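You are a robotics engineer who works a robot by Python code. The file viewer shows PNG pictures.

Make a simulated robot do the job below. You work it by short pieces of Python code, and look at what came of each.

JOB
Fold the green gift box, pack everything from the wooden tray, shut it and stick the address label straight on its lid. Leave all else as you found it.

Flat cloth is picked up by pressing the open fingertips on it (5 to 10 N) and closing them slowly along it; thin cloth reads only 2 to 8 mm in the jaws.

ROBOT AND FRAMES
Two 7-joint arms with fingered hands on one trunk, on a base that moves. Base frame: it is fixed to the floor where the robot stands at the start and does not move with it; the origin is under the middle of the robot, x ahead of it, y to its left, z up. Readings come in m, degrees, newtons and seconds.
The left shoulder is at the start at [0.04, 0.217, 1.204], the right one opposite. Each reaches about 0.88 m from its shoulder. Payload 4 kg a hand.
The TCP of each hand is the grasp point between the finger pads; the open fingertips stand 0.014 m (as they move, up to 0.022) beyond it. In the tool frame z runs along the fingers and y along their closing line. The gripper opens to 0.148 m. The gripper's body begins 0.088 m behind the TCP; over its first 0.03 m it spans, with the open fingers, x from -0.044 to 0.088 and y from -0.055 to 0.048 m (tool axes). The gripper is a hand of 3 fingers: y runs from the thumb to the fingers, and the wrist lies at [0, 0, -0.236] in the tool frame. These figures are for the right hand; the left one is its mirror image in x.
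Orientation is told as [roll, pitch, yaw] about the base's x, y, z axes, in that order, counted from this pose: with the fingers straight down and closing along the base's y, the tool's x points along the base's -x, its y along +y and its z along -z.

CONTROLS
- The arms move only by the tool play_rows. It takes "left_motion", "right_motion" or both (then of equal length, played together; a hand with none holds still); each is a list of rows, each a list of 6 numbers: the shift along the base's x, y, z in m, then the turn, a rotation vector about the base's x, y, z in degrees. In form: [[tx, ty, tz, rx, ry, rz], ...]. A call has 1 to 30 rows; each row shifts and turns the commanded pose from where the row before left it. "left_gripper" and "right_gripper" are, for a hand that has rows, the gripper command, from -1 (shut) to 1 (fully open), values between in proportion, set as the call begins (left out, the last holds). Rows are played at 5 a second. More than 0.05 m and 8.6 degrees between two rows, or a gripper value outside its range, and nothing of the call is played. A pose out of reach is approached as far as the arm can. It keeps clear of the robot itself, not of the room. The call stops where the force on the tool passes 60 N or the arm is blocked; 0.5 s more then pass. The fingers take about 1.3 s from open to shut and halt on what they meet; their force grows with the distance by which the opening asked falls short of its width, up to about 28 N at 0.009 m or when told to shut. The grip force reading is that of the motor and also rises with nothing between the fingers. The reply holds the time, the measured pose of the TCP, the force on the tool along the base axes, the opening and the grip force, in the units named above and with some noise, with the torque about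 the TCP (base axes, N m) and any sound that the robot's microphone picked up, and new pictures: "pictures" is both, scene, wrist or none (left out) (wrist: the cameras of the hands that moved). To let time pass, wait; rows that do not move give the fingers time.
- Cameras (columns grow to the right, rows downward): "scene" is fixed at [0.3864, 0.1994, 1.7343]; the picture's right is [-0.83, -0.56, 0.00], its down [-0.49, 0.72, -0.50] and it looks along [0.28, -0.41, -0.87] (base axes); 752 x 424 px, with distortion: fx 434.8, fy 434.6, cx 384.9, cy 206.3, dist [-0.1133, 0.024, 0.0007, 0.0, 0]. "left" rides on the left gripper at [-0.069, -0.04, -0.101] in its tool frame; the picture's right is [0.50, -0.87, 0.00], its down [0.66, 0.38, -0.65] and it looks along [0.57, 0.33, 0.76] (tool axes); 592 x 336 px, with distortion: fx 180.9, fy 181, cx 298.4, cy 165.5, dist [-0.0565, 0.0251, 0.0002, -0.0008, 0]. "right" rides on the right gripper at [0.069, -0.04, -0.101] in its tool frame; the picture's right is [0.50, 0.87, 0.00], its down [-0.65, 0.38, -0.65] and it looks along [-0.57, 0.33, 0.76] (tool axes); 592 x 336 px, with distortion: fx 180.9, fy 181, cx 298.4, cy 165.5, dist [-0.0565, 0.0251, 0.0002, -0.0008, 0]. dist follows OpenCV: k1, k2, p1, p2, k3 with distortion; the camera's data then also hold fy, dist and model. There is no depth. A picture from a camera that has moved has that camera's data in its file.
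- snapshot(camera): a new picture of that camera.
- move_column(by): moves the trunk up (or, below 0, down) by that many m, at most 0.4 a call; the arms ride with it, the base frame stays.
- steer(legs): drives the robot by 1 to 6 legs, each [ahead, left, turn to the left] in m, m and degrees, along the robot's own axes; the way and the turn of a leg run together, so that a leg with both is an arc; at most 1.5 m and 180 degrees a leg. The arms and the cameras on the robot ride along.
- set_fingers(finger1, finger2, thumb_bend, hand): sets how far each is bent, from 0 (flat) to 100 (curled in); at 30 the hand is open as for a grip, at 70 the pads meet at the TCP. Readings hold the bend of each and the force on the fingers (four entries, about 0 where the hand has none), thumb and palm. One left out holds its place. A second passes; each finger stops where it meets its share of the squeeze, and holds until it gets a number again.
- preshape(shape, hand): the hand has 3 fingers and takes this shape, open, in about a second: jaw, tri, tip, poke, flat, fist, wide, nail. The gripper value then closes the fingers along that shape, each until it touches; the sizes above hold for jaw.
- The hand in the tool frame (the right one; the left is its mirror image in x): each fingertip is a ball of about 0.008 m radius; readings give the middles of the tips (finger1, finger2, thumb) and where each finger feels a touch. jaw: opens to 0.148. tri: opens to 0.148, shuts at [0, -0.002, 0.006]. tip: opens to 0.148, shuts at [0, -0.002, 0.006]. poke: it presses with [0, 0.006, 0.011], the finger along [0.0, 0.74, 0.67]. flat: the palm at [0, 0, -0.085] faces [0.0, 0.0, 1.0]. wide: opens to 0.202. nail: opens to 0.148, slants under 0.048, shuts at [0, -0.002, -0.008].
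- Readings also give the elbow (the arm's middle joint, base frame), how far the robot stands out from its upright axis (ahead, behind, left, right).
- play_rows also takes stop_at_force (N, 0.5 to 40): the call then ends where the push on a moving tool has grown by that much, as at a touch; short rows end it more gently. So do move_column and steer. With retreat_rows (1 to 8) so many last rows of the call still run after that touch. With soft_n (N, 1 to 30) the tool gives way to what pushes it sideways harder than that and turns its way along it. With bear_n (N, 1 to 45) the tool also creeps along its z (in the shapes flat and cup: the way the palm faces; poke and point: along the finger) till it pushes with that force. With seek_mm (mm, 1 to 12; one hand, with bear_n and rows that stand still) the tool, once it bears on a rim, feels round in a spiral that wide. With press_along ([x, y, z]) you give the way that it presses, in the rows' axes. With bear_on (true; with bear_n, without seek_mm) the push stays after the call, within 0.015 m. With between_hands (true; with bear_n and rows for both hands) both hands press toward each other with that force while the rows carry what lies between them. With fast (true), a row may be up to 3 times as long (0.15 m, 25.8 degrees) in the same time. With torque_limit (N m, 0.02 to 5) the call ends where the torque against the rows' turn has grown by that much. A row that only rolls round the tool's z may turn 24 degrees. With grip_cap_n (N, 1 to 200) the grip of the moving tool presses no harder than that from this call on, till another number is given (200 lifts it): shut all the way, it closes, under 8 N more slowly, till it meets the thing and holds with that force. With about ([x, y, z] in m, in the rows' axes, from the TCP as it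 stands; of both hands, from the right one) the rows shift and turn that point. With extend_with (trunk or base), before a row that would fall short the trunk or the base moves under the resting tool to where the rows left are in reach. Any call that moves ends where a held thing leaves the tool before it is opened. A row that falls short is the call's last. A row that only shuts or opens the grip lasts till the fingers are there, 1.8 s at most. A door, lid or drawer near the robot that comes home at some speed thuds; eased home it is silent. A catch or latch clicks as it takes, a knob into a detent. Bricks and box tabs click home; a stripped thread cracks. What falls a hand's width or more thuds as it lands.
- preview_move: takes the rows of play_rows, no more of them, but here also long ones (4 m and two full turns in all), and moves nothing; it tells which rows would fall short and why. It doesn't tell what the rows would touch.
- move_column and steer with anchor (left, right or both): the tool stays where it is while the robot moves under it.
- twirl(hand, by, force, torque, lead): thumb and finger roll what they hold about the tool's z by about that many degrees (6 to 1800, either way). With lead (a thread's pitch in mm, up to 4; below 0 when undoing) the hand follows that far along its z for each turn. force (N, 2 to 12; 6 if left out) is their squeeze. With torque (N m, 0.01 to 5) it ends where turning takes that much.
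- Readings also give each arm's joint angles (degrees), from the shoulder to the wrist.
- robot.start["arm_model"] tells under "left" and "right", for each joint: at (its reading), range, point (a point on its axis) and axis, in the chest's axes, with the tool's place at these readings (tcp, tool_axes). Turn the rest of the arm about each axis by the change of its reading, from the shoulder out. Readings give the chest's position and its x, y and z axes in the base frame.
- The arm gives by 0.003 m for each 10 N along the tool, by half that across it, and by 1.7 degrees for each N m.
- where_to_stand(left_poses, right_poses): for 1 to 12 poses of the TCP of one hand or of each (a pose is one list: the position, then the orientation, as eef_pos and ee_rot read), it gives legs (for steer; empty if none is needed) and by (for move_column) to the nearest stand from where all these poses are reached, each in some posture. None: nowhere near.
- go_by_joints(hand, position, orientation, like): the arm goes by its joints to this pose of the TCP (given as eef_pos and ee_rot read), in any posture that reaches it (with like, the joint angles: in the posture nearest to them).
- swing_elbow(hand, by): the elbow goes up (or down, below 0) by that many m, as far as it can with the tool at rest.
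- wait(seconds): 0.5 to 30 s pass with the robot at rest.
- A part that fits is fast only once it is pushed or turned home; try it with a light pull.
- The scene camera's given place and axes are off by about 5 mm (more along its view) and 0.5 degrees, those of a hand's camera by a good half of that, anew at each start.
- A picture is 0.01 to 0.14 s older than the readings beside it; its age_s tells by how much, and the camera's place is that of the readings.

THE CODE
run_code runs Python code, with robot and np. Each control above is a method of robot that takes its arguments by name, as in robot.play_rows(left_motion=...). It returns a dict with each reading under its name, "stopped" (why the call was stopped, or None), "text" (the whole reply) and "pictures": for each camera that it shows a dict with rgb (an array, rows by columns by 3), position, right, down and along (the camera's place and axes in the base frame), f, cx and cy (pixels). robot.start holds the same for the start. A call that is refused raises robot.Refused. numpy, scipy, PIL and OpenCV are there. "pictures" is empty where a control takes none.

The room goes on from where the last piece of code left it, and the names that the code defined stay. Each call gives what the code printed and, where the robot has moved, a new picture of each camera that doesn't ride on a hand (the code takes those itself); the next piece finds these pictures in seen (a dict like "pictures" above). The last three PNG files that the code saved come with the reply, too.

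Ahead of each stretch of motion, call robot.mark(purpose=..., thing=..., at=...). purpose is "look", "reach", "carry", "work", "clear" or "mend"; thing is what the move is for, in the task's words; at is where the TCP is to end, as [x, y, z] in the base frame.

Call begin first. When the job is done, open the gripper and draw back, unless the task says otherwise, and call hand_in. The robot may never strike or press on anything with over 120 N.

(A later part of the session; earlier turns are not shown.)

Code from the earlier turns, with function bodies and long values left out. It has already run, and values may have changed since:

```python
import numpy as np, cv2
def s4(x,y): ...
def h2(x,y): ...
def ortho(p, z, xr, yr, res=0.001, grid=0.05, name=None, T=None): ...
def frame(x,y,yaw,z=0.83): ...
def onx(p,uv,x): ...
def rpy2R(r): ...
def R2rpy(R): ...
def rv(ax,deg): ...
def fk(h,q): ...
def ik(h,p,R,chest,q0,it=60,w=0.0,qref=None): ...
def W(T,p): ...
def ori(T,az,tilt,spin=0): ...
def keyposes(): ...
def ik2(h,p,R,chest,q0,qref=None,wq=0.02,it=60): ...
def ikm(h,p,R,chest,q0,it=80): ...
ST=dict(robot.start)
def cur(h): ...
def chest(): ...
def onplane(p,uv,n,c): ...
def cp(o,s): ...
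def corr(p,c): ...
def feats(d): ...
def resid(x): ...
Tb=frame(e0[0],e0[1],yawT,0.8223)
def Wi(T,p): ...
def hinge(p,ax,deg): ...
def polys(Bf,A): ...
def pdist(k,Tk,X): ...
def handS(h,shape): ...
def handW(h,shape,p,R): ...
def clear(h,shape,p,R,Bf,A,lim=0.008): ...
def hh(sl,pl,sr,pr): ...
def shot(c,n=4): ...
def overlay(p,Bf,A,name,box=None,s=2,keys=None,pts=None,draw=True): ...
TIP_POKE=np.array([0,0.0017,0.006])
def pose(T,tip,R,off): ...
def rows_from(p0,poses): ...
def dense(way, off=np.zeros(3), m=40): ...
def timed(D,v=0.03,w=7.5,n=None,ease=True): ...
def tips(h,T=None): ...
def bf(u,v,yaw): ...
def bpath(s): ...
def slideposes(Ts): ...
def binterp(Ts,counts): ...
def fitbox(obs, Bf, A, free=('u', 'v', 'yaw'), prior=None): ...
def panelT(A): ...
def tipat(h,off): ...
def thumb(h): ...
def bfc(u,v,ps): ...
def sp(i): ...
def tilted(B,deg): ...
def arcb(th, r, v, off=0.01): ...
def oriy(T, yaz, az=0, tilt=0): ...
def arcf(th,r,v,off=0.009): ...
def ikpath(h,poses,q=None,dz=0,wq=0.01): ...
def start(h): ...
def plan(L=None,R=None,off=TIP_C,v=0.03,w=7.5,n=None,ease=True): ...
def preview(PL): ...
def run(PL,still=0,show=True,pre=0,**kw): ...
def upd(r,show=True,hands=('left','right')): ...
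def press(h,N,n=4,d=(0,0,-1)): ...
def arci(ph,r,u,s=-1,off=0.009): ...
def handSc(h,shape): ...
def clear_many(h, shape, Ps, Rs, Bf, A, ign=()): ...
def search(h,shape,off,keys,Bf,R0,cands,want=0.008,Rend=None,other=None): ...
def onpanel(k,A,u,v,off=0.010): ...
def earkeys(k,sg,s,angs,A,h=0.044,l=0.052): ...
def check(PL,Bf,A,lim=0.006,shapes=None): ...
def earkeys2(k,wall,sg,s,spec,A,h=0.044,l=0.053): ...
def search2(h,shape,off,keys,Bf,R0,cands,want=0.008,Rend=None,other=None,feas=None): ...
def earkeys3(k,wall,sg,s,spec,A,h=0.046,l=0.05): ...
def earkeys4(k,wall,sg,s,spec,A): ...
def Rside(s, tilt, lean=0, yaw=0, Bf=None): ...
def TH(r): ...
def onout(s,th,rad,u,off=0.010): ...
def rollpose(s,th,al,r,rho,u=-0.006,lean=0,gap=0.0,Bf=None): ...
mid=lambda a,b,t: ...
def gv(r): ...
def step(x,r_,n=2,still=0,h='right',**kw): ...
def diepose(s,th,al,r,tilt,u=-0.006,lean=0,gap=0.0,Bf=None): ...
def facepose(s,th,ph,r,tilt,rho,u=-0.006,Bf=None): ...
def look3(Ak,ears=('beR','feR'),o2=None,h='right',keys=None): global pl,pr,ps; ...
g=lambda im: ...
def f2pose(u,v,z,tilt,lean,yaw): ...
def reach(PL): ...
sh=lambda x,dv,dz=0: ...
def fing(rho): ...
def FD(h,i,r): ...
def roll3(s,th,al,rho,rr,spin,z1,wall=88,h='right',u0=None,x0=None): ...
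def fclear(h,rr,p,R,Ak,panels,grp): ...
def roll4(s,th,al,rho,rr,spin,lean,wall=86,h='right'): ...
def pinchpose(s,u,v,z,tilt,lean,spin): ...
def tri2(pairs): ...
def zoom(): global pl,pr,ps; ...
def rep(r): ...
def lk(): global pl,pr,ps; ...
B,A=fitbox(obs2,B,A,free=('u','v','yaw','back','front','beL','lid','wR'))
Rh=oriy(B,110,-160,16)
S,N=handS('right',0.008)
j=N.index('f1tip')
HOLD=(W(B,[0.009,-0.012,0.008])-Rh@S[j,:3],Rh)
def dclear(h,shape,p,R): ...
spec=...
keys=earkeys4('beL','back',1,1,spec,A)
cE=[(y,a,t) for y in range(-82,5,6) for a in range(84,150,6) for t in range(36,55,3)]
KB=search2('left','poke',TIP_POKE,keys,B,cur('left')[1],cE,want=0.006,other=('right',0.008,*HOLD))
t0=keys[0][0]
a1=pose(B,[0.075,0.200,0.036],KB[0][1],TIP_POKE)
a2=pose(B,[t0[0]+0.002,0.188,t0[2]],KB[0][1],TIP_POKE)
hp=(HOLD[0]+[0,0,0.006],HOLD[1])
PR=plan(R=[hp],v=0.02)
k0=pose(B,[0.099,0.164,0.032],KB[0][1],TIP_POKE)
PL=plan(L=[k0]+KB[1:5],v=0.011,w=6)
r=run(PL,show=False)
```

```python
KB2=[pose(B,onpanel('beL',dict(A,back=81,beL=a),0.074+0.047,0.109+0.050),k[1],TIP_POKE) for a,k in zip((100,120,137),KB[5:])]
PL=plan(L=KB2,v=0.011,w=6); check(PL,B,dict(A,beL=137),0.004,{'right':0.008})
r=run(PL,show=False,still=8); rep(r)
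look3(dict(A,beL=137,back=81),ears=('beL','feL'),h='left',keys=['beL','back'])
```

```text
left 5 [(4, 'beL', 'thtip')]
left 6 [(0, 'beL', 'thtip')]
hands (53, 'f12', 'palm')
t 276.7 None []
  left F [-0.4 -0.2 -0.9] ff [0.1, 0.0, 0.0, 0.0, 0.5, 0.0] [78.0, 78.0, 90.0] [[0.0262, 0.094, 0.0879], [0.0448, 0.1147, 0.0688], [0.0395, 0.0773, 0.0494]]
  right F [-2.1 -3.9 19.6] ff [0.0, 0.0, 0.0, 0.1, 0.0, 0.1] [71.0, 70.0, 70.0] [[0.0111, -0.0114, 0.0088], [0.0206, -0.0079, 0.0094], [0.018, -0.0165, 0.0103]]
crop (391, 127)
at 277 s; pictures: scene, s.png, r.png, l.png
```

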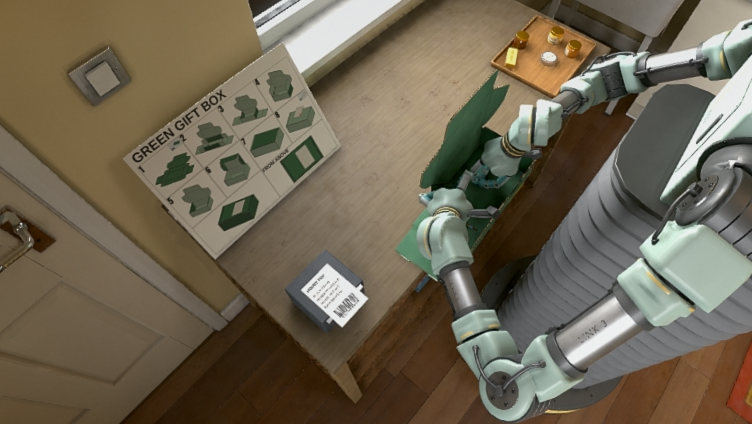

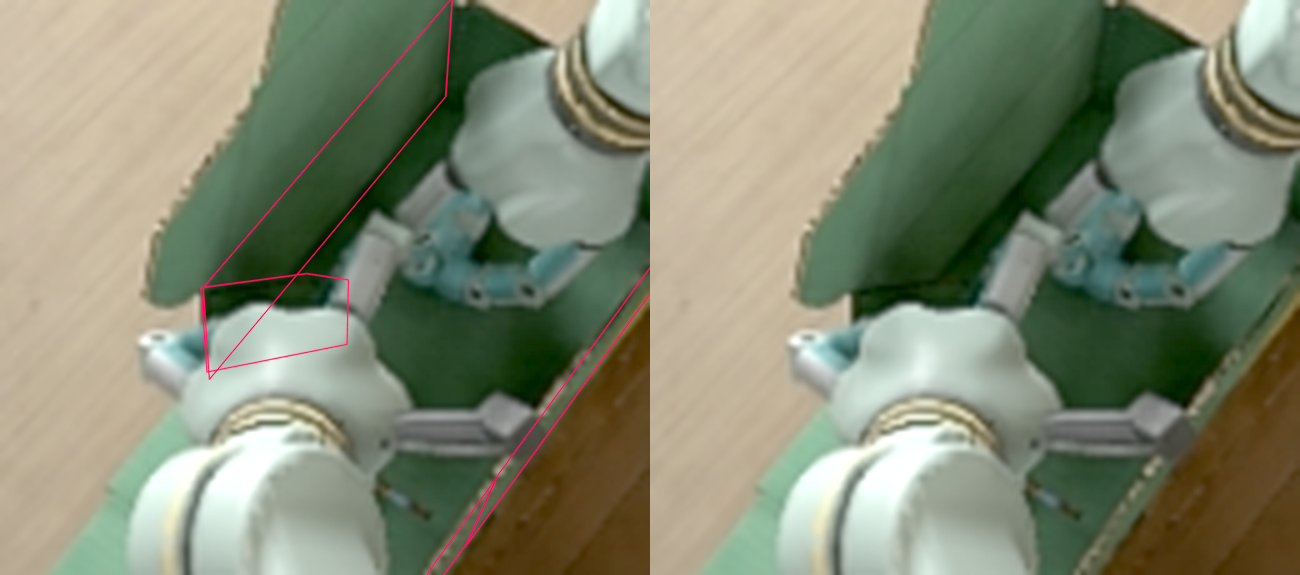

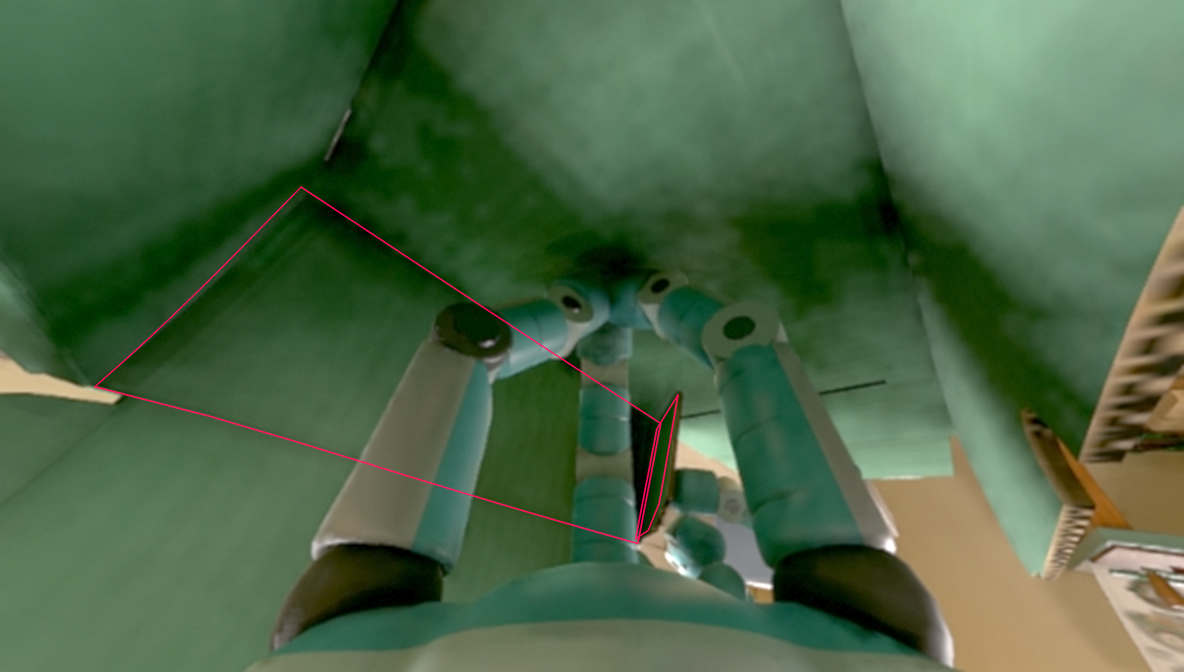

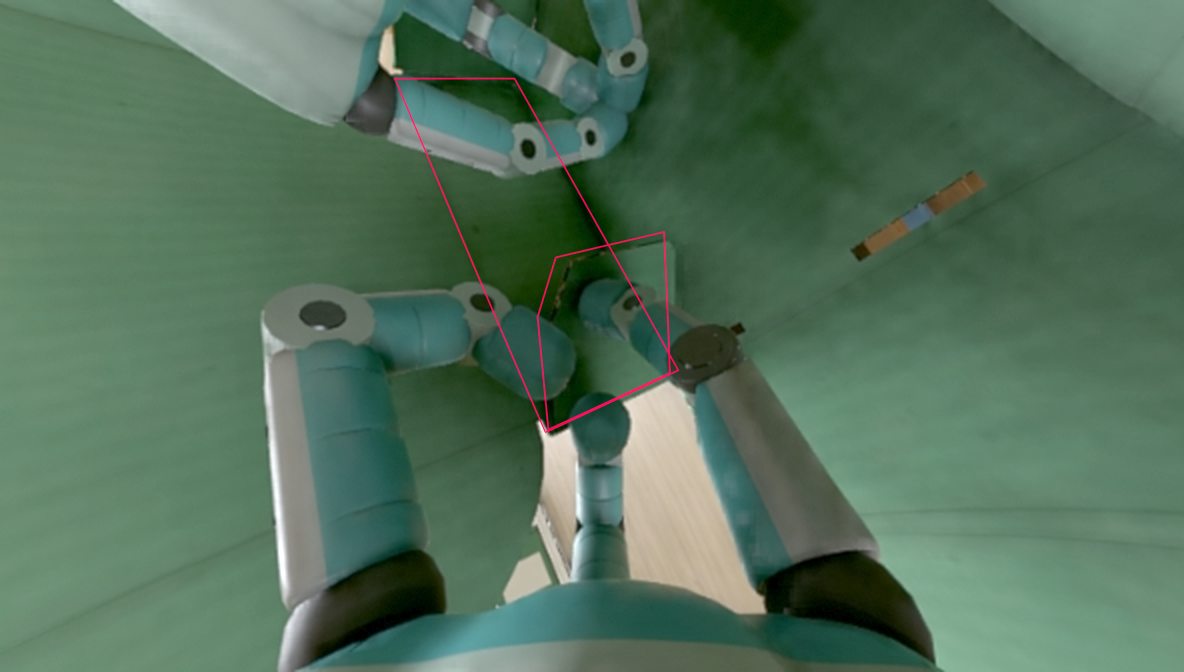

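```python
A.update(back=80,beL=76,front=90)
specf=[(-12,90,87,92,0.042,0.055),(15,90,87,92,0.042,0.054),(45,90,87,92,0.043,0.053),(75,90,86,92,0.044,0.051),(100,90,85,92,0.045,0.050),(120,89,84,92,0.045,0.050),(137,88,84,92,0.045,0.050)]
keysf=earkeys4('feL','front',-1,1,specf,A)
cF=[(y,a,t) for y in range(-88,-10,6) for a in range(84,150,6) for t in range(28,60,4)]
KF=search2('left','poke',TIP_POKE,keysf,B,KB[6][1],cF,want=0.008,other=('right',0.008,*HOLD),Rend=Rside(1,75,0,30))
e1=pose(B,[0.029,0.100,0.050],mid(KB2[1][1],KF[0][1],0.3),TIP_POKE); e2=pose(B,[0.020,0.130,0.049],mid(KB2[1][1],KF[0][1],0.7),TIP_POKE); e3=pose(B,[-0.005,0.168,0.046],KF[0][1],TIP_POKE)
e4=pose(B,[-0.05,0.200,0.043],KF[0][1],TIP_POKE); e5=pose(B,[-0.085,0.198,0.042],KF[0][1],TIP_POKE); e6=pose(B,[-0.096,0.182,0.042],KF[0][1],TIP_POKE)
PL=plan(L=[e1,e2,e3,e4,e5,e6],v=0.022); check(PL,B,A,0.007,{'right':0.008}); print(len(PL['left']),reach(PL))
```

```text
[-0.094  0.161  0.041] (-28, 114, 48) 11
[-0.069  0.163  0.041] (-28, 114, 48) 13
[-0.043  0.153  0.042] (-28, 114, 48) 14
[-0.027  0.131  0.043] (-28, 114, 48) 13
[-0.023  0.109  0.044] (-28, 114, 48) 11
[-0.027  0.091  0.045] (-28, 114, 48) 9
[-0.035  0.078  0.045] (-52, 102, 36) 8
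left 0 [(-7, 'beL', 'f2tip'), (-4, 'beL', 'f23'), (2, 'beL', 'th2')]
left 1 [(-5, 'beL', 'th3'), (-2, 'beL', 'th2'), (7, 'beL', 'thtip')]
left 2 [(-6, 'beL', 'thtip'), (-3, 'beL', 'th3')]
hands (60, 'f12', 'palm')
11 True
at 277 s; pictures: scene
```

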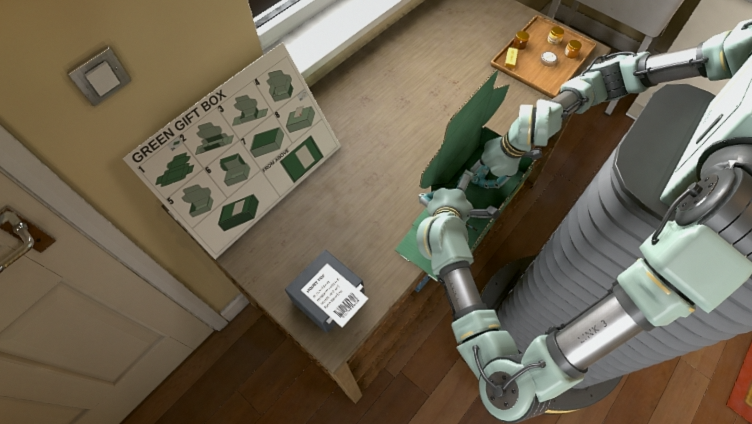

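```python
Rf=oriy(Tb,-50,109,46); KF=[pose(B,k[0],Rf,TIP_POKE) for k in keysf]
for k,(tip,cf) in zip(KF,keysf): print([x for x in clear('left','poke',*k,B,cf[0][0],0.008) if x[2] not in('thtip',)][:4])
Rs_=KB2[-1][1]
e1=pose(B,[0.029,0.100,0.050],mid(Rs_,Rf,0.15),TIP_POKE); e2=pose(B,[0.020,0.130,0.049],mid(Rs_,Rf,0.4),TIP_POKE); e3=pose(B,[-0.005,0.168,0.046],mid(Rs_,Rf,0.7),TIP_POKE)
e4=pose(B,[-0.05,0.200,0.043],Rf,TIP_POKE); e5=pose(B,[-0.085,0.198,0.042],Rf,TIP_POKE); e6=pose(B,[-0.096,0.182,0.042],Rf,TIP_POKE)
PL=plan(L=[e1,e2,e3,e4,e5,e6],v=0.022); check(PL,B,A,0.005,{'right':0.008})
robot.mark(purpose='reach',thing='left front ear of the green gift box',at=list(map(float,e6[0])))
r=run(PL,show=False,pre=6); rep(r)
look3(A,ears=('beL','feL'),h='left',keys=['beL','feL','front'])
```

```text
[(2, 'feL', 'th3')]
[(4, 'feL', 'th3')]
[(6, 'feL', 'th3')]
[(6, 'feL', 'th3')]
[(5, 'feL', 'th3'), (7, 'beL', 'f23')]
[(2, 'beL', 'f22'), (3, 'feL', 'th3'), (5, 'beL', 'f23'), (6, 'feL', 'f13')]
[(1, 'feL', 'th3'), (5, 'feL', 'f13'), (5, 'feL', 'f1tip'), (5, 'feL', 'th2')]
left 0 [(-7, 'beL', 'f2tip'), (-3, 'beL', 'f23'), (3, 'beL', 'th2')]
left 1 [(-4, 'beL', 'th3'), (-1, 'beL', 'th2')]
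left 2 [(-5, 'beL', 'thtip'), (-2, 'beL', 'th3')]
hands (60, 'f12', 'palm')
t 280.6 None []
  left F [-0.5 -0.7 -0.5] ff [0.0, 0.0, 0.0, 0.0, 0.0, 0.0] [78.0, 78.0, 88.0] [[-0.1122, 0.1965, 0.0804], [-0.0838, 0.2125, 0.0716], [-0.095, 0.1847, 0.0432]]
  right F [-2.6 -3.8 19.2] ff [0.0, 0.0, 0.1, 0.0, 0.1, 0.0] [71.0, 70.0, 70.0] [[0.0111, -0.0113, 0.0088], [0.0206, -0.0078, 0.0094], [0.018, -0.0164, 0.0103]]
crop (391, 127)
at 281 s; pictures: scene, s.png, r.png, l.png
```

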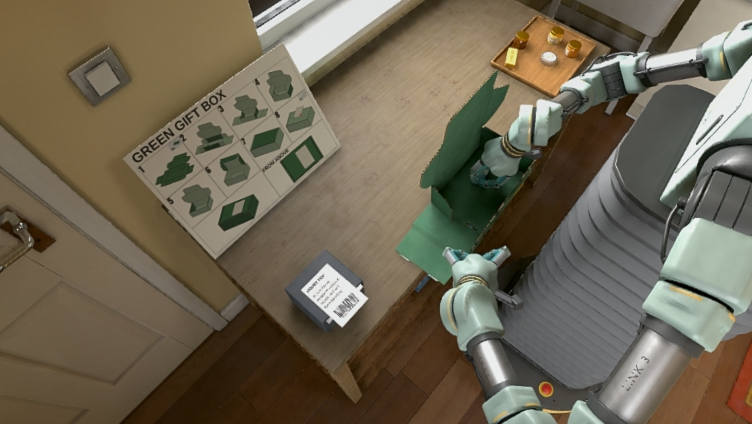

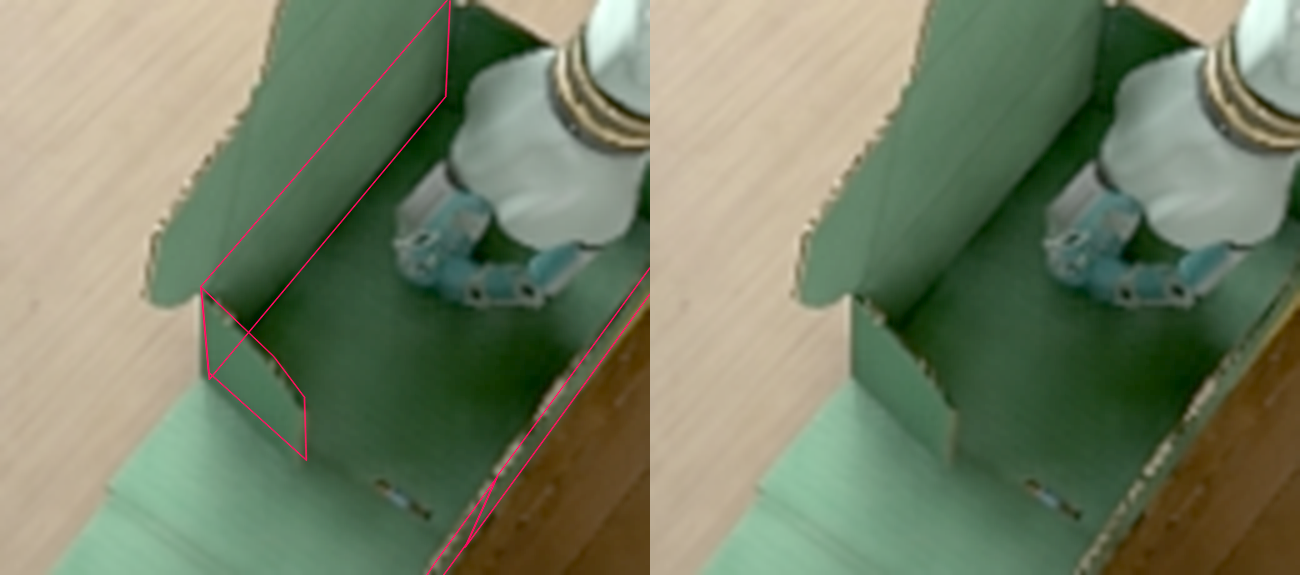

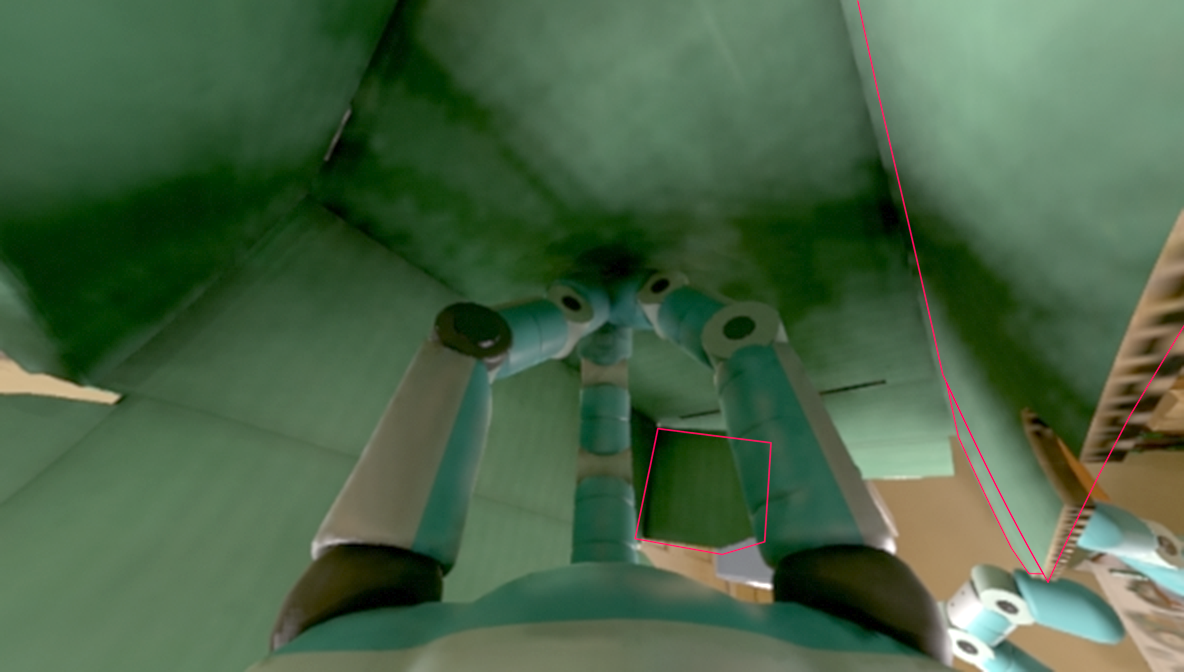

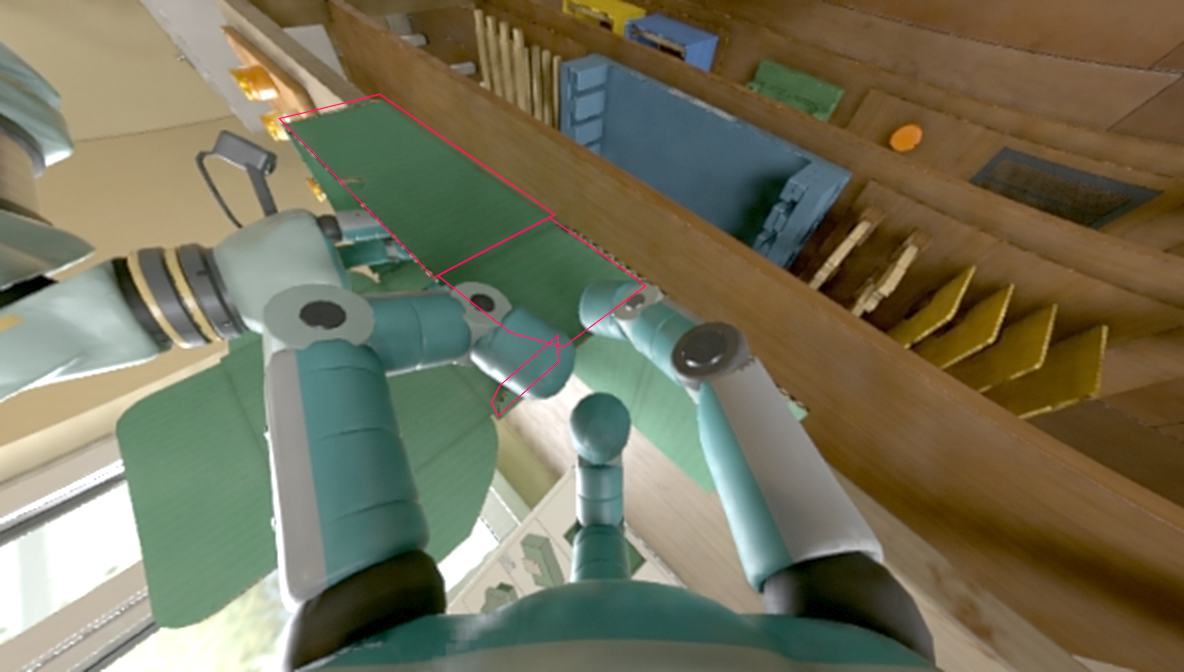

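```python
A['beL']=72
robot.mark(purpose='work',thing='left front ear of the green gift box',at=list(map(float,KF[-1][0])))
PL=plan(L=KF,v=0.012,w=6); print(len(PL['left']),reach(PL)); r=run(PL,show=False,still=8); rep(r)
look3(dict(A,feL=137),ears=('beL','feL'),h='left',keys=['beL','feL','front'])
```

```text
15 True
t 285.3 None []
  left F [0.2 0.3 0.7] ff [0.0, 0.0, 0.0, 0.1, 0.7, 0.0] [78.0, 78.0, 90.0] [[-0.0526, 0.0934, 0.0799], [-0.0242, 0.1092, 0.0709], [-0.036, 0.0805, 0.0423]]
  right F [-1.  -3.8 19.8] ff [0.1, 0.0, 0.1, 0.0, 0.0, 0.0] [71.0, 70.0, 70.0] [[0.0112, -0.0113, 0.0088], [0.0207, -0.0078, 0.0094], [0.0181, -0.0164, 0.0103]]
crop (391, 127)
at 285 s; pictures: scene, s.png, r.png, l.png
```

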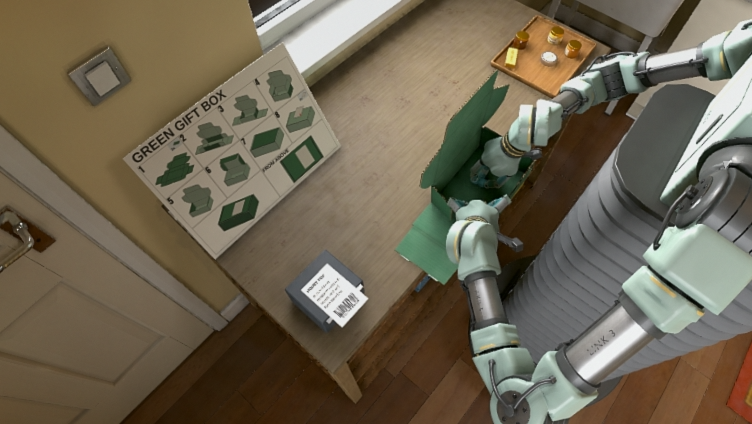

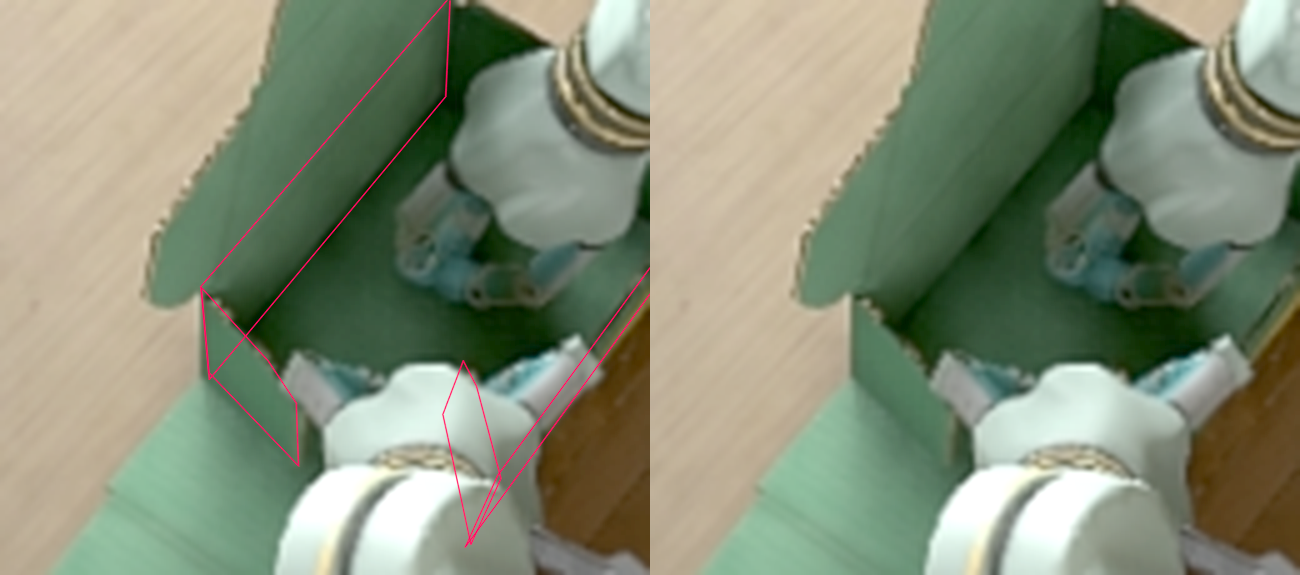

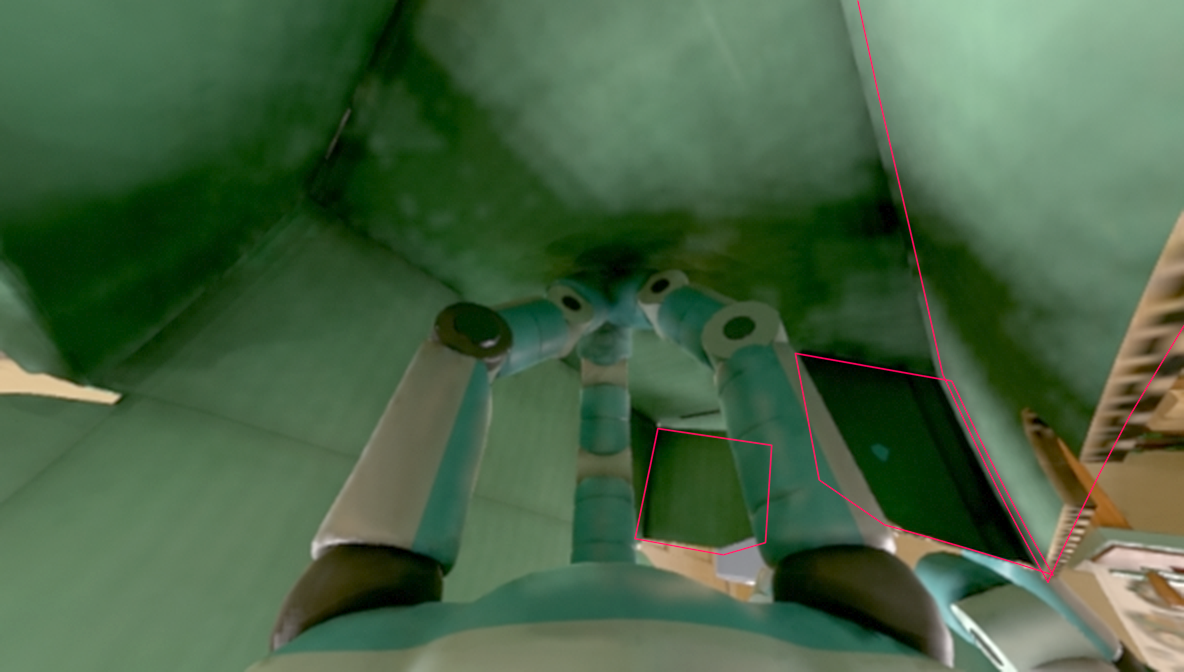

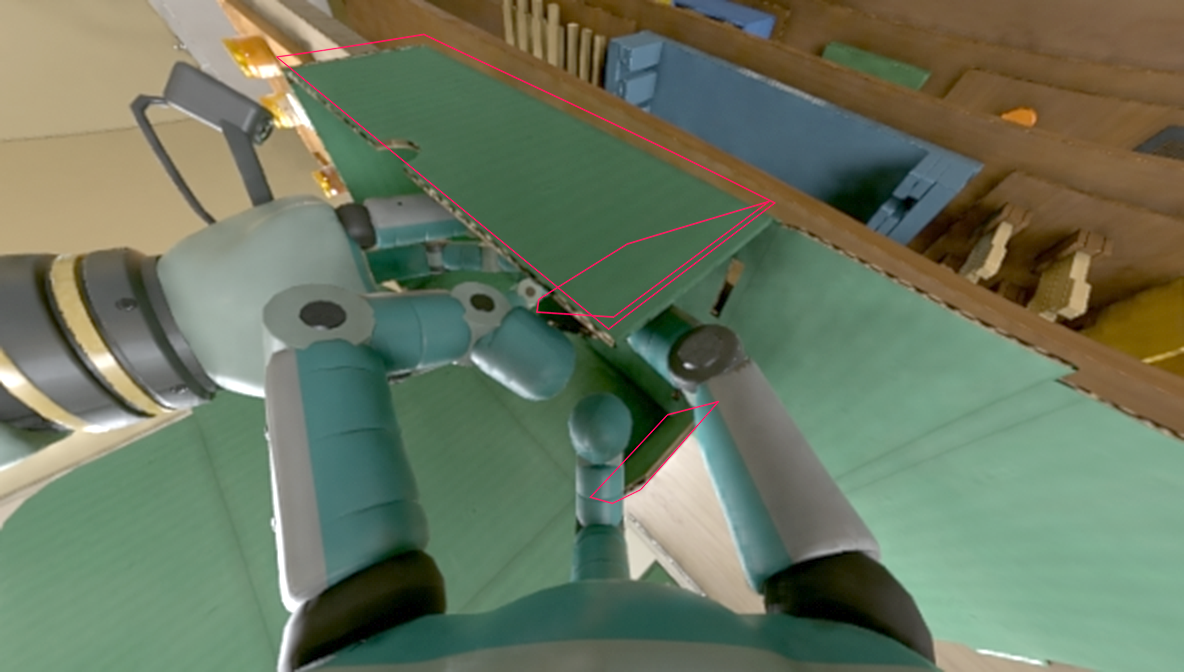

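```python
A.update(feL=74); rF=0.029; UU=-0.003
F1=FD('left',0,rF); FM=np.array([0,0.5*rF,0.006])
def hookpose(th,rad,u,tilt,yaw,gap=0.0): return pose(B,onout(1,th,rad,u,0.010+gap),Rside(1,tilt,0,yaw),F1)
HK=[(0,0.134,-0.058,78,42,0.005),(14,0.134,-0.058,78,42,0),(30,0.132,-0.056,78,36,0),(46,0.128,-0.044,78,20,0),(60,0.124,-0.032,78,6,0)]
KH=[]
for x in HK:
    P_=hookpose(*x); KH.append(P_); print(x,Wi(B,P_[0]).round(3),clear('left',rF,*P_,B,dict(A,oL=x[0]),0.008),dclear('left',rF,*P_))
for th,al in [(78,86),(86,58),(87,38),(87,20),(88,0),(88,-20),(88,-40),(88,-55),(88,-65),(88,-70)]:
    out=[]
    for t in range(-10,90,10):
        P_,Ak,(a_,rho)=diepose(1,th,al,rF,t,UU,0)
        cl=[x for x in clear('left',rF,*P_,B,dict(A,**Ak,beL=89,feL=89),0.003) if not x[2].endswith('tip') and x[1] in('oL','sL','iL') and x[0]<-1]
        if 0.012<a_<0.072 and rho<0.064: out.append((t,round(a_*1000),round(rho*1000),len(cl)))
    print(th,al,out)
```

```text
(0, 0.134, -0.058, 78, 42, 0.005) [-0.045  0.268 -0.028] [(0, 'iL', 'f13'), (2, 'iL', 'f12'), (3, 'table', 'f2tip'), (5, 'iL', 'f1tip')] (83, 'f22')
(14, 0.134, -0.058, 78, 42, 0) [-0.045  0.266  0.01 ] [(-3, 'iL', 'f13'), (0, 'iL', 'f1tip'), (1, 'iL', 'f12')] (85, 'f22')
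(30, 0.132, -0.056, 78, 36, 0) [-0.041  0.251  0.044] [(0, 'iL', 'f13'), (0, 'iL', 'f1tip'), (2, 'iL', 'f12')] (87, 'f21')
(46, 0.128, -0.044, 78, 20, 0) [-0.023  0.223  0.072] [(0, 'iL', 'f1tip'), (2, 'iL', 'f13')] (62, 'palm')
(60, 0.124, -0.032, 78, 6, 0) [-0.008  0.192  0.089] [(0, 'iL', 'f1tip'), (4, 'iL', 'f13'), (5, 'iL', 'f2tip')] (10, 'wrist')
78 86 []
86 58 [(70, 65, 24, 0), (80, 53, 11, 0)]
87 38 [(50, 71, 28, 0), (60, 63, 20, 0), (70, 54, 12, 0), (80, 47, 3, 0)]
87 20 [(40, 69, 25, 0), (50, 62, 20, 0), (60, 56, 14, 0), (70, 50, 7, 0), (80, 46, -1, 0)]
88 0 [(30, 66, 24, 0), (40, 60, 20, 0), (50, 55, 15, 0), (60, 51, 9, 0), (70, 47, 2, 0), (80, 45, -5, 0)]
88 -20 [(10, 70, 27, 0), (20, 63, 25, 0), (30, 58, 22, 0), (40, 53, 18, 0), (50, 49, 12, 0), (60, 47, 5, 0), (70, 47, -2, 0), (80, 47, -10, 0)]
88 -40 [(0, 65, 30, 0), (10, 58, 29, 0), (20, 52, 27, 0), (30, 48, 23, 0), (40, 45, 18, 0), (50, 44, 10, 0), (60, 45, 2, 0), (70, 48, -7, 0), (80, 52, -16, 0)]
88 -55 [(-10, 60, 36, 0), (0, 51, 37, 0), (10, 44, 36, 0), (20, 39, 33, 0), (30, 37, 28, 0), (40, 37, 20, 0), (50, 39, 11, 4), (60, 44, 0, 0), (70, 51, -12, 0), (80, 60, -26, 0)]
88 -65 [(-10, 44, 47, 0), (0, 35, 50, 0), (10, 28, 49, 0), (20, 25, 44, 0), (30, 25, 37, 0), (40, 28, 26, 6), (50, 35, 13, 4), (60, 44, -3, 0), (70, 57, -20, 0), (80, 72, -38, 0)]
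88 -70 [(-10, 31, 59, 0), (0, 21, 62, 0), (10, 14, 61, 0), (20, 12, 55, 0), (30, 14, 46, 6), (40, 21, 32, 8), (50, 31, 15, 6), (60, 45, -4, 0), (70, 62, -26, 0)]
at 285 s; pictures: none, as the robot has not moved
```

```python
HK=[(0,0.134,-0.058,80,42,0.009),(14,0.134,-0.058,79,42,0),(30,0.132,-0.056,78,37,0),(46,0.128,-0.048,76,27,0),(62,0.122,-0.038,73,16,0),(77,0.113,-0.032,71,7,0)]
KH=[hookpose(*x) for x in HK]
for x,P_ in zip(HK,KH): print(x[0],clear('left',rF,*P_,B,dict(A,oL=x[0]),0.007),dclear('left',rF,*P_))
DK=[(86,58,67),(87,38,55),(87,20,43),(88,0,32),(88,-20,21),(88,-40,11),(88,-55,6),(88,-64,4),(88,-69,3)]
KD=[]
for th,al,t in DK:
    P_,Ak,inf=diepose(1,th,al,rF,t,UU,4); KD.append(P_); print(th,al,t,inf,[x for x in clear('left',rF,*P_,B,dict(A,**Ak,beL=89,feL=89),0.012) if x[1] not in('oL','iL','sL','beL','feL')],dclear('left',rF,*P_),hh(rF,P_,0.008,cur('right')))
Rk=KH[0][1]; Rf=cur('left')[1]
x1=pose(B,[-0.026,0.105,0.044],Rf,TIP_POKE); x2=pose(B,[-0.024,0.138,0.044],mid(Rf,Rk,0.1),TIP_POKE); x3=pose(B,[-0.04,0.20,0.042],mid(Rf,Rk,0.5),TIP_POKE); x4=(W(B,[-0.072,0.300,0.02]),Rk)
PL=plan(L=[x1,x2,x3,x4],v=0.025); check(PL,B,A,0.006,{'right':0.008})
print([clear('left',r_,*x4,B,A,0.012) for r_ in (0.082,0.06,0.04,0.029)])
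pre=(KH[0][0]+B[:3,:3]@np.array([-0.010,0.040,0.0]),Rk); print(Wi(B,pre[0]),clear('left',rF,*pre,B,A,0.012))
print(reach({'left':PL['left']+[pre]+KH+KD[:3]})); print(ikpath('left',[x4,pre]+KH+KD))
```

```text
0 [(3, 'table', 'f2tip'), (4, 'iL', 'f13'), (5, 'iL', 'f12')] (83, 'f22')
14 [(-2, 'iL', 'f13'), (0, 'iL', 'f1tip'), (1, 'iL', 'f12')] (85, 'f22')
30 [(0, 'iL', 'f13'), (0, 'iL', 'f1tip'), (2, 'iL', 'f12')] (88, 'f21')
46 [(0, 'iL', 'f1tip'), (1, 'iL', 'f13'), (6, 'iL', 'f12')] (80, 'palm')
62 [(0, 'iL', 'f1tip'), (3, 'iL', 'f13')] (59, 'wrist')
77 [(0, 'iL', 'f1tip'), (4, 'iL', 'f13'), (6, 'iL', 'f2tip')] (37, 'wrist')
86 58 67 (np.float64(0.0706), np.float64(0.0267)) [] (51, 'wrist') (83, 'f2tip', 'palm')
87 38 55 (np.float64(0.0688), np.float64(0.0239)) [] (100, 'wrist') (75, 'f2tip', 'palm')
87 20 43 (np.float64(0.069), np.float64(0.0237)) [] (149, 'wrist') (69, 'f2tip', 'f21')
88 0 32 (np.float64(0.067), np.float64(0.0233)) [] (191, 'wrist') (62, 'f2tip', 'f21')
88 -20 21 (np.float64(0.0646), np.float64(0.0247)) [] (218, 'palm') (58, 'f2tip', 'f21')
88 -40 11 (np.float64(0.059), np.float64(0.0291)) [] (233, 'th1') (49, 'wrist', 'wrist')
88 -55 6 (np.float64(0.0486), np.float64(0.037)) [] (237, 'th2') (26, 'wrist', 'wrist')
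88 -64 4 (np.float64(0.0356), np.float64(0.0479)) [] (239, 'th2') (14, 'wrist', 'wrist')
88 -69 3 (np.float64(0.0236), np.float64(0.0587)) [] (240, 'th2') (7, 'wrist', 'wrist')
left 0 [(-10, 'feL', 'th2'), (-2, 'feL', 'f2tip'), (0, 'feL', 'th3'), (1, 'feL', 'f23'), (5, 'beL', 'f22'), (6, 'feL', 'f1tip')]
left 1 [(-7, 'feL', 'th3'), (0, 'feL', 'thtip'), (5, 'feL', 'f13'), (6, 'feL', 'f1tip')]
left 2 [(3, 'feL', 'thtip')]
hands (74, 'f12', 'palm')
[[], [], [], []]
[-0.05497525  0.30776684 -0.03223782] []
True
[([-17, 63, -39, 80, -1, 62, 6], 0.0, 0, [-0.23, 0.57, 0.06]), ([-9, 53, -39, 61, -15, 71, 10], 0.0, 0, [-0.21, 0.58, 0.01]), ([-9, 52, -40, 69, -12, 62, 12], 0.0, 0, [-0.2, 0.54, 0.01]), ([-13, 60, -39, 82, -2, 53, 11], 0.0, 0, [-0.2, 0.53, 0.05]), ([-13, 64, -38, 89, -6, 49, 18], 0.0, 0, [-0.18, 0.53, 0.09]), ([-7, 65, -35, 93, -25, 49, 37], 0.0, 0, [-0.13, 0.53, 0.13]), ([3, 63, -37, 94, -46, 55, 53], 0.0, 0, [-0.07, 0.51, 0.16]), ([12, 59, -40, 93, -60, 63, 61], 0.0, 0, [-0.03, 0.48, 0.17]), ([18, 55, -42, 96, -72, 65, 67], 0.0, 0, [-0.0, 0.44, 0.19]), ([21, 56, -44, 105, -90, 61, 88], 0.0, 0, [-0.01, 0.41, 0.23]), ([29, 57, -52, 113, -109, 63, 108], 0.0, 0, [-0.01, 0.37, 0.26]), ([36, 55, -59, 118, -126, 72, 121], 0.0, 0, [-0.01, 0.33, 0.29]), ([41, 50, -63, 120, -141, 87, 127], 0.0, 0, [-0.01, 0.29, 0.3]), ([44, 44, -67, 120, -154, 101, 128], 0.0, 0, [-0.0, 0.24, 0.3]), ([45, 41, -69, 119, -161, 108, 127], 0.0, 0, [-0.0, 0.22, 0.29]), ([45, 39, -71, 117, -163, 108, 127], 0.0, 0, [-0.0, 0.21, 0.28]), ([45, 39, -74, 115, -163, 106, 129], 0.0, 0, [-0.0, 0.21, 0.26])]
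at 285 s; pictures: scene
```

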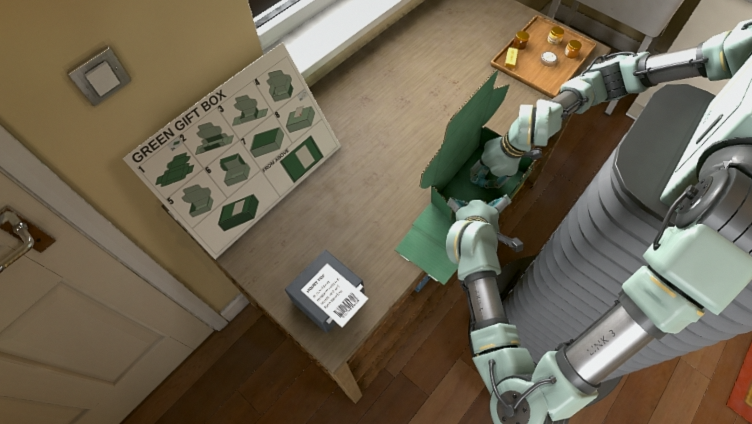

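```python
HK[0]=(0,0.134,-0.059,80,45,0.010); HK[1]=(14,0.134,-0.059,79,45,0); HK[2]=(30,0.132,-0.056,78,39,0)
KH=[hookpose(*x) for x in HK]; Rk=KH[0][1]
x3=pose(B,[-0.04,0.20,0.042],mid(Rf,Rk,0.5),TIP_POKE); x4=(W(B,[-0.072,0.300,0.02]),Rk)
pre=(KH[0][0]+B[:3,:3]@np.array([-0.008,0.036,0.0]),Rk)
robot.mark(purpose='reach',thing='left side flap of the green gift box',at=list(map(float,KH[0][0])))
PL=plan(L=[x1,x2,x3,x4],v=0.025); r=run(PL,show=False,pre=5); rep(r)
r=upd(robot.preshape(shape='jaw',hand='left'),show=False); rep(r)
m1=(W(B,[-0.068,0.304,0.005]),Rk)
PL=plan(L=[m1,pre],v=0.01,n=8); r=run(PL,show=False,left_gripper=float(gv(rF))); rep(r)
look3(A,ears=('beL','feL'),h='left',keys=['oL','iL','feL'])
```

```text
t 289.1 None []
  left F [-0.6  0.4  0.1] ff [0.0, 0.0, 0.0, 0.0, 0.0, 0.0] [78.0, 78.0, 91.0] [[-0.1056, 0.3086, 0.0343], [-0.0809, 0.3316, 0.0348], [-0.068, 0.2951, 0.0181]]
  right F [-1.4 -4.3 18.9] ff [0.0, 0.0, 0.0, 0.0, 0.1, 0.0] [71.0, 70.0, 70.0] [[0.0112, -0.0112, 0.0088], [0.0207, -0.0077, 0.0095], [0.0181, -0.0162, 0.0103]]
t 290.0 None []
  left F [0.3 0.  0.6] ff [0.0, 0.1, 0.0, 0.0, 0.0, 0.1] [31.0, 31.0, 31.0] [[-0.1112, 0.2412, 0.0579], [-0.0137, 0.3382, 0.0571], [-0.0764, 0.3024, -0.0579]]
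  right F [-1.9 -3.7 19. ] ff [0.1, 0.0, 0.1, 0.1, 0.1, 0.0] [71.0, 70.0, 70.0] [[0.0112, -0.0112, 0.0088], [0.0207, -0.0077, 0.0095], [0.0181, -0.0162, 0.0103]]
t 293.0 None []
  left F [-0.5 -0.1 -0.6] ff [0.0, 0.0, 0.0, 0.0, 0.1, 0.0] [59.0, 59.0, 59.0] [[-0.0686, 0.2811, -0.0207], [-0.0326, 0.3167, -0.0196], [-0.0556, 0.3037, -0.0625]]
  right F [-1.4 -3.6 19.6] ff [0.0, 0.0, 0.1, 0.0, 0.0, 0.0] [71.0, 70.0, 70.0] [[0.0112, -0.0112, 0.0088], [0.0207, -0.0077, 0.0095], [0.0181, -0.0162, 0.0103]]
crop (391, 127)
at 293 s; pictures: scene, s.png, r.png, l.png
```

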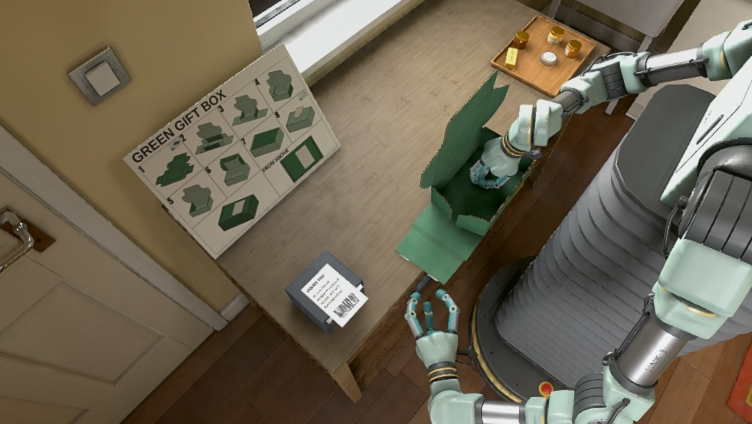

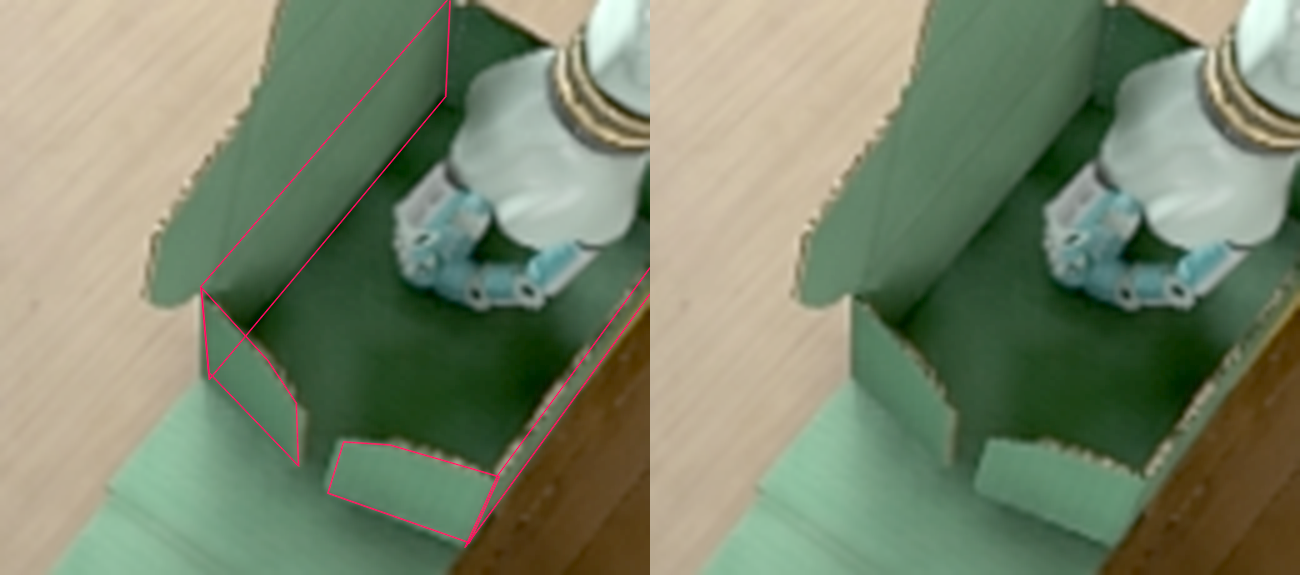

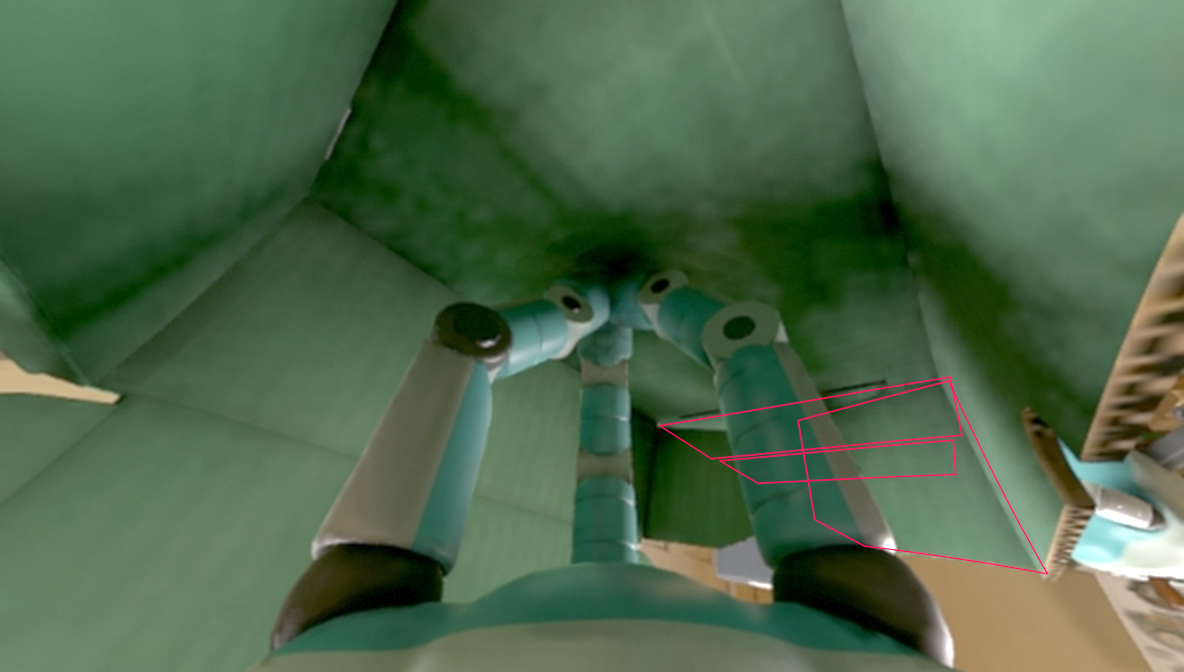

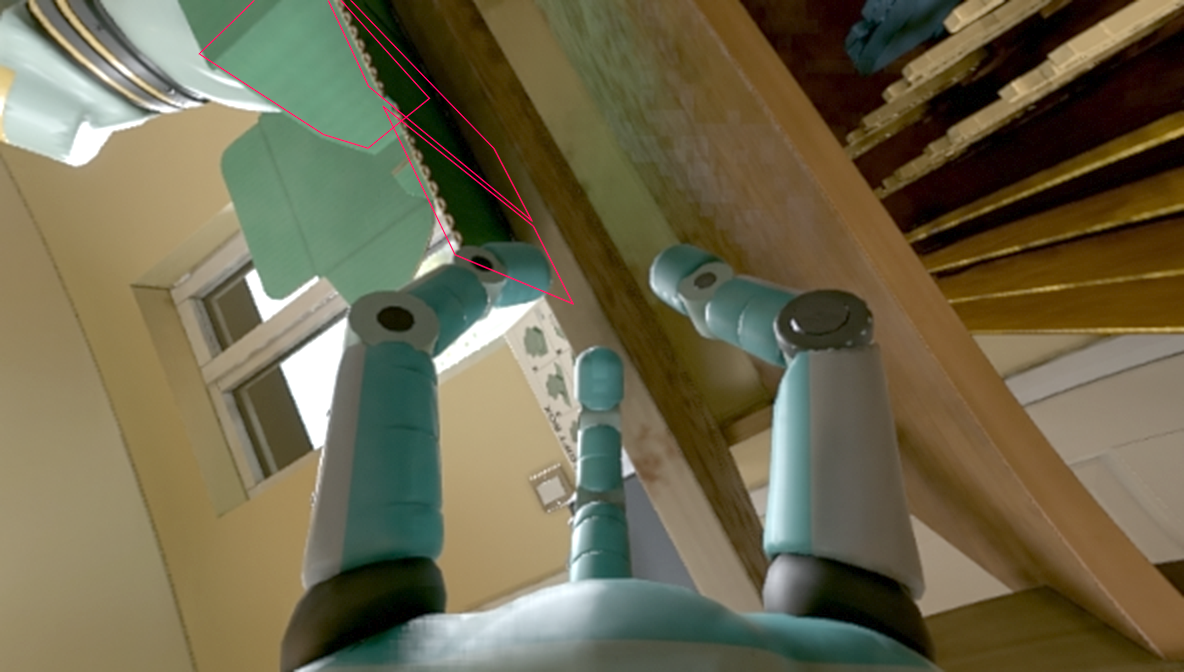

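```python
print(ST['left_joint angles'])
PLall=plan(L=KH+KD,v=0.03,w=8.4,ease=False); print(len(PLall['left']),reach(PLall))
robot.mark(purpose='work',thing='left side wall of the green gift box',at=list(map(float,KH[4][0])))
PL=plan(L=KH[:5],v=0.016,w=6); r=run(PL,show=False); rep(r); print(r['left_joint angles'])
look3(dict(A,oL=62),ears=('oL','iL'),h='left',keys=['oL','iL'])
```

```text
[-17.1, 27.2, 18.9, 64.3, 148.9, -85.5, -93.3]
18 True
t 297.3 None []
  left F [-1.4  1.5 -1.3] ff [1.2, 0.0, 0.1, 0.2, 0.0, 0.1] [59.0, 59.0, 59.0] [[-0.0387, 0.1768, 0.1021], [0.0101, 0.1904, 0.1028], [-0.0179, 0.195, 0.0612]]
  right F [-2.1 -2.7 18.2] ff [0.0, 0.0, 0.0, 0.1, 0.1, 0.1] [71.0, 70.0, 70.0] [[0.0112, -0.0112, 0.0088], [0.0208, -0.0077, 0.0095], [0.0182, -0.0162, 0.0103]]
[-8.8, 42.5, 0.4, 93.8, 139.5, -81.8, -66.3]
crop (391, 127)
at 297 s; pictures: scene, s.png, r.png, l.png
```

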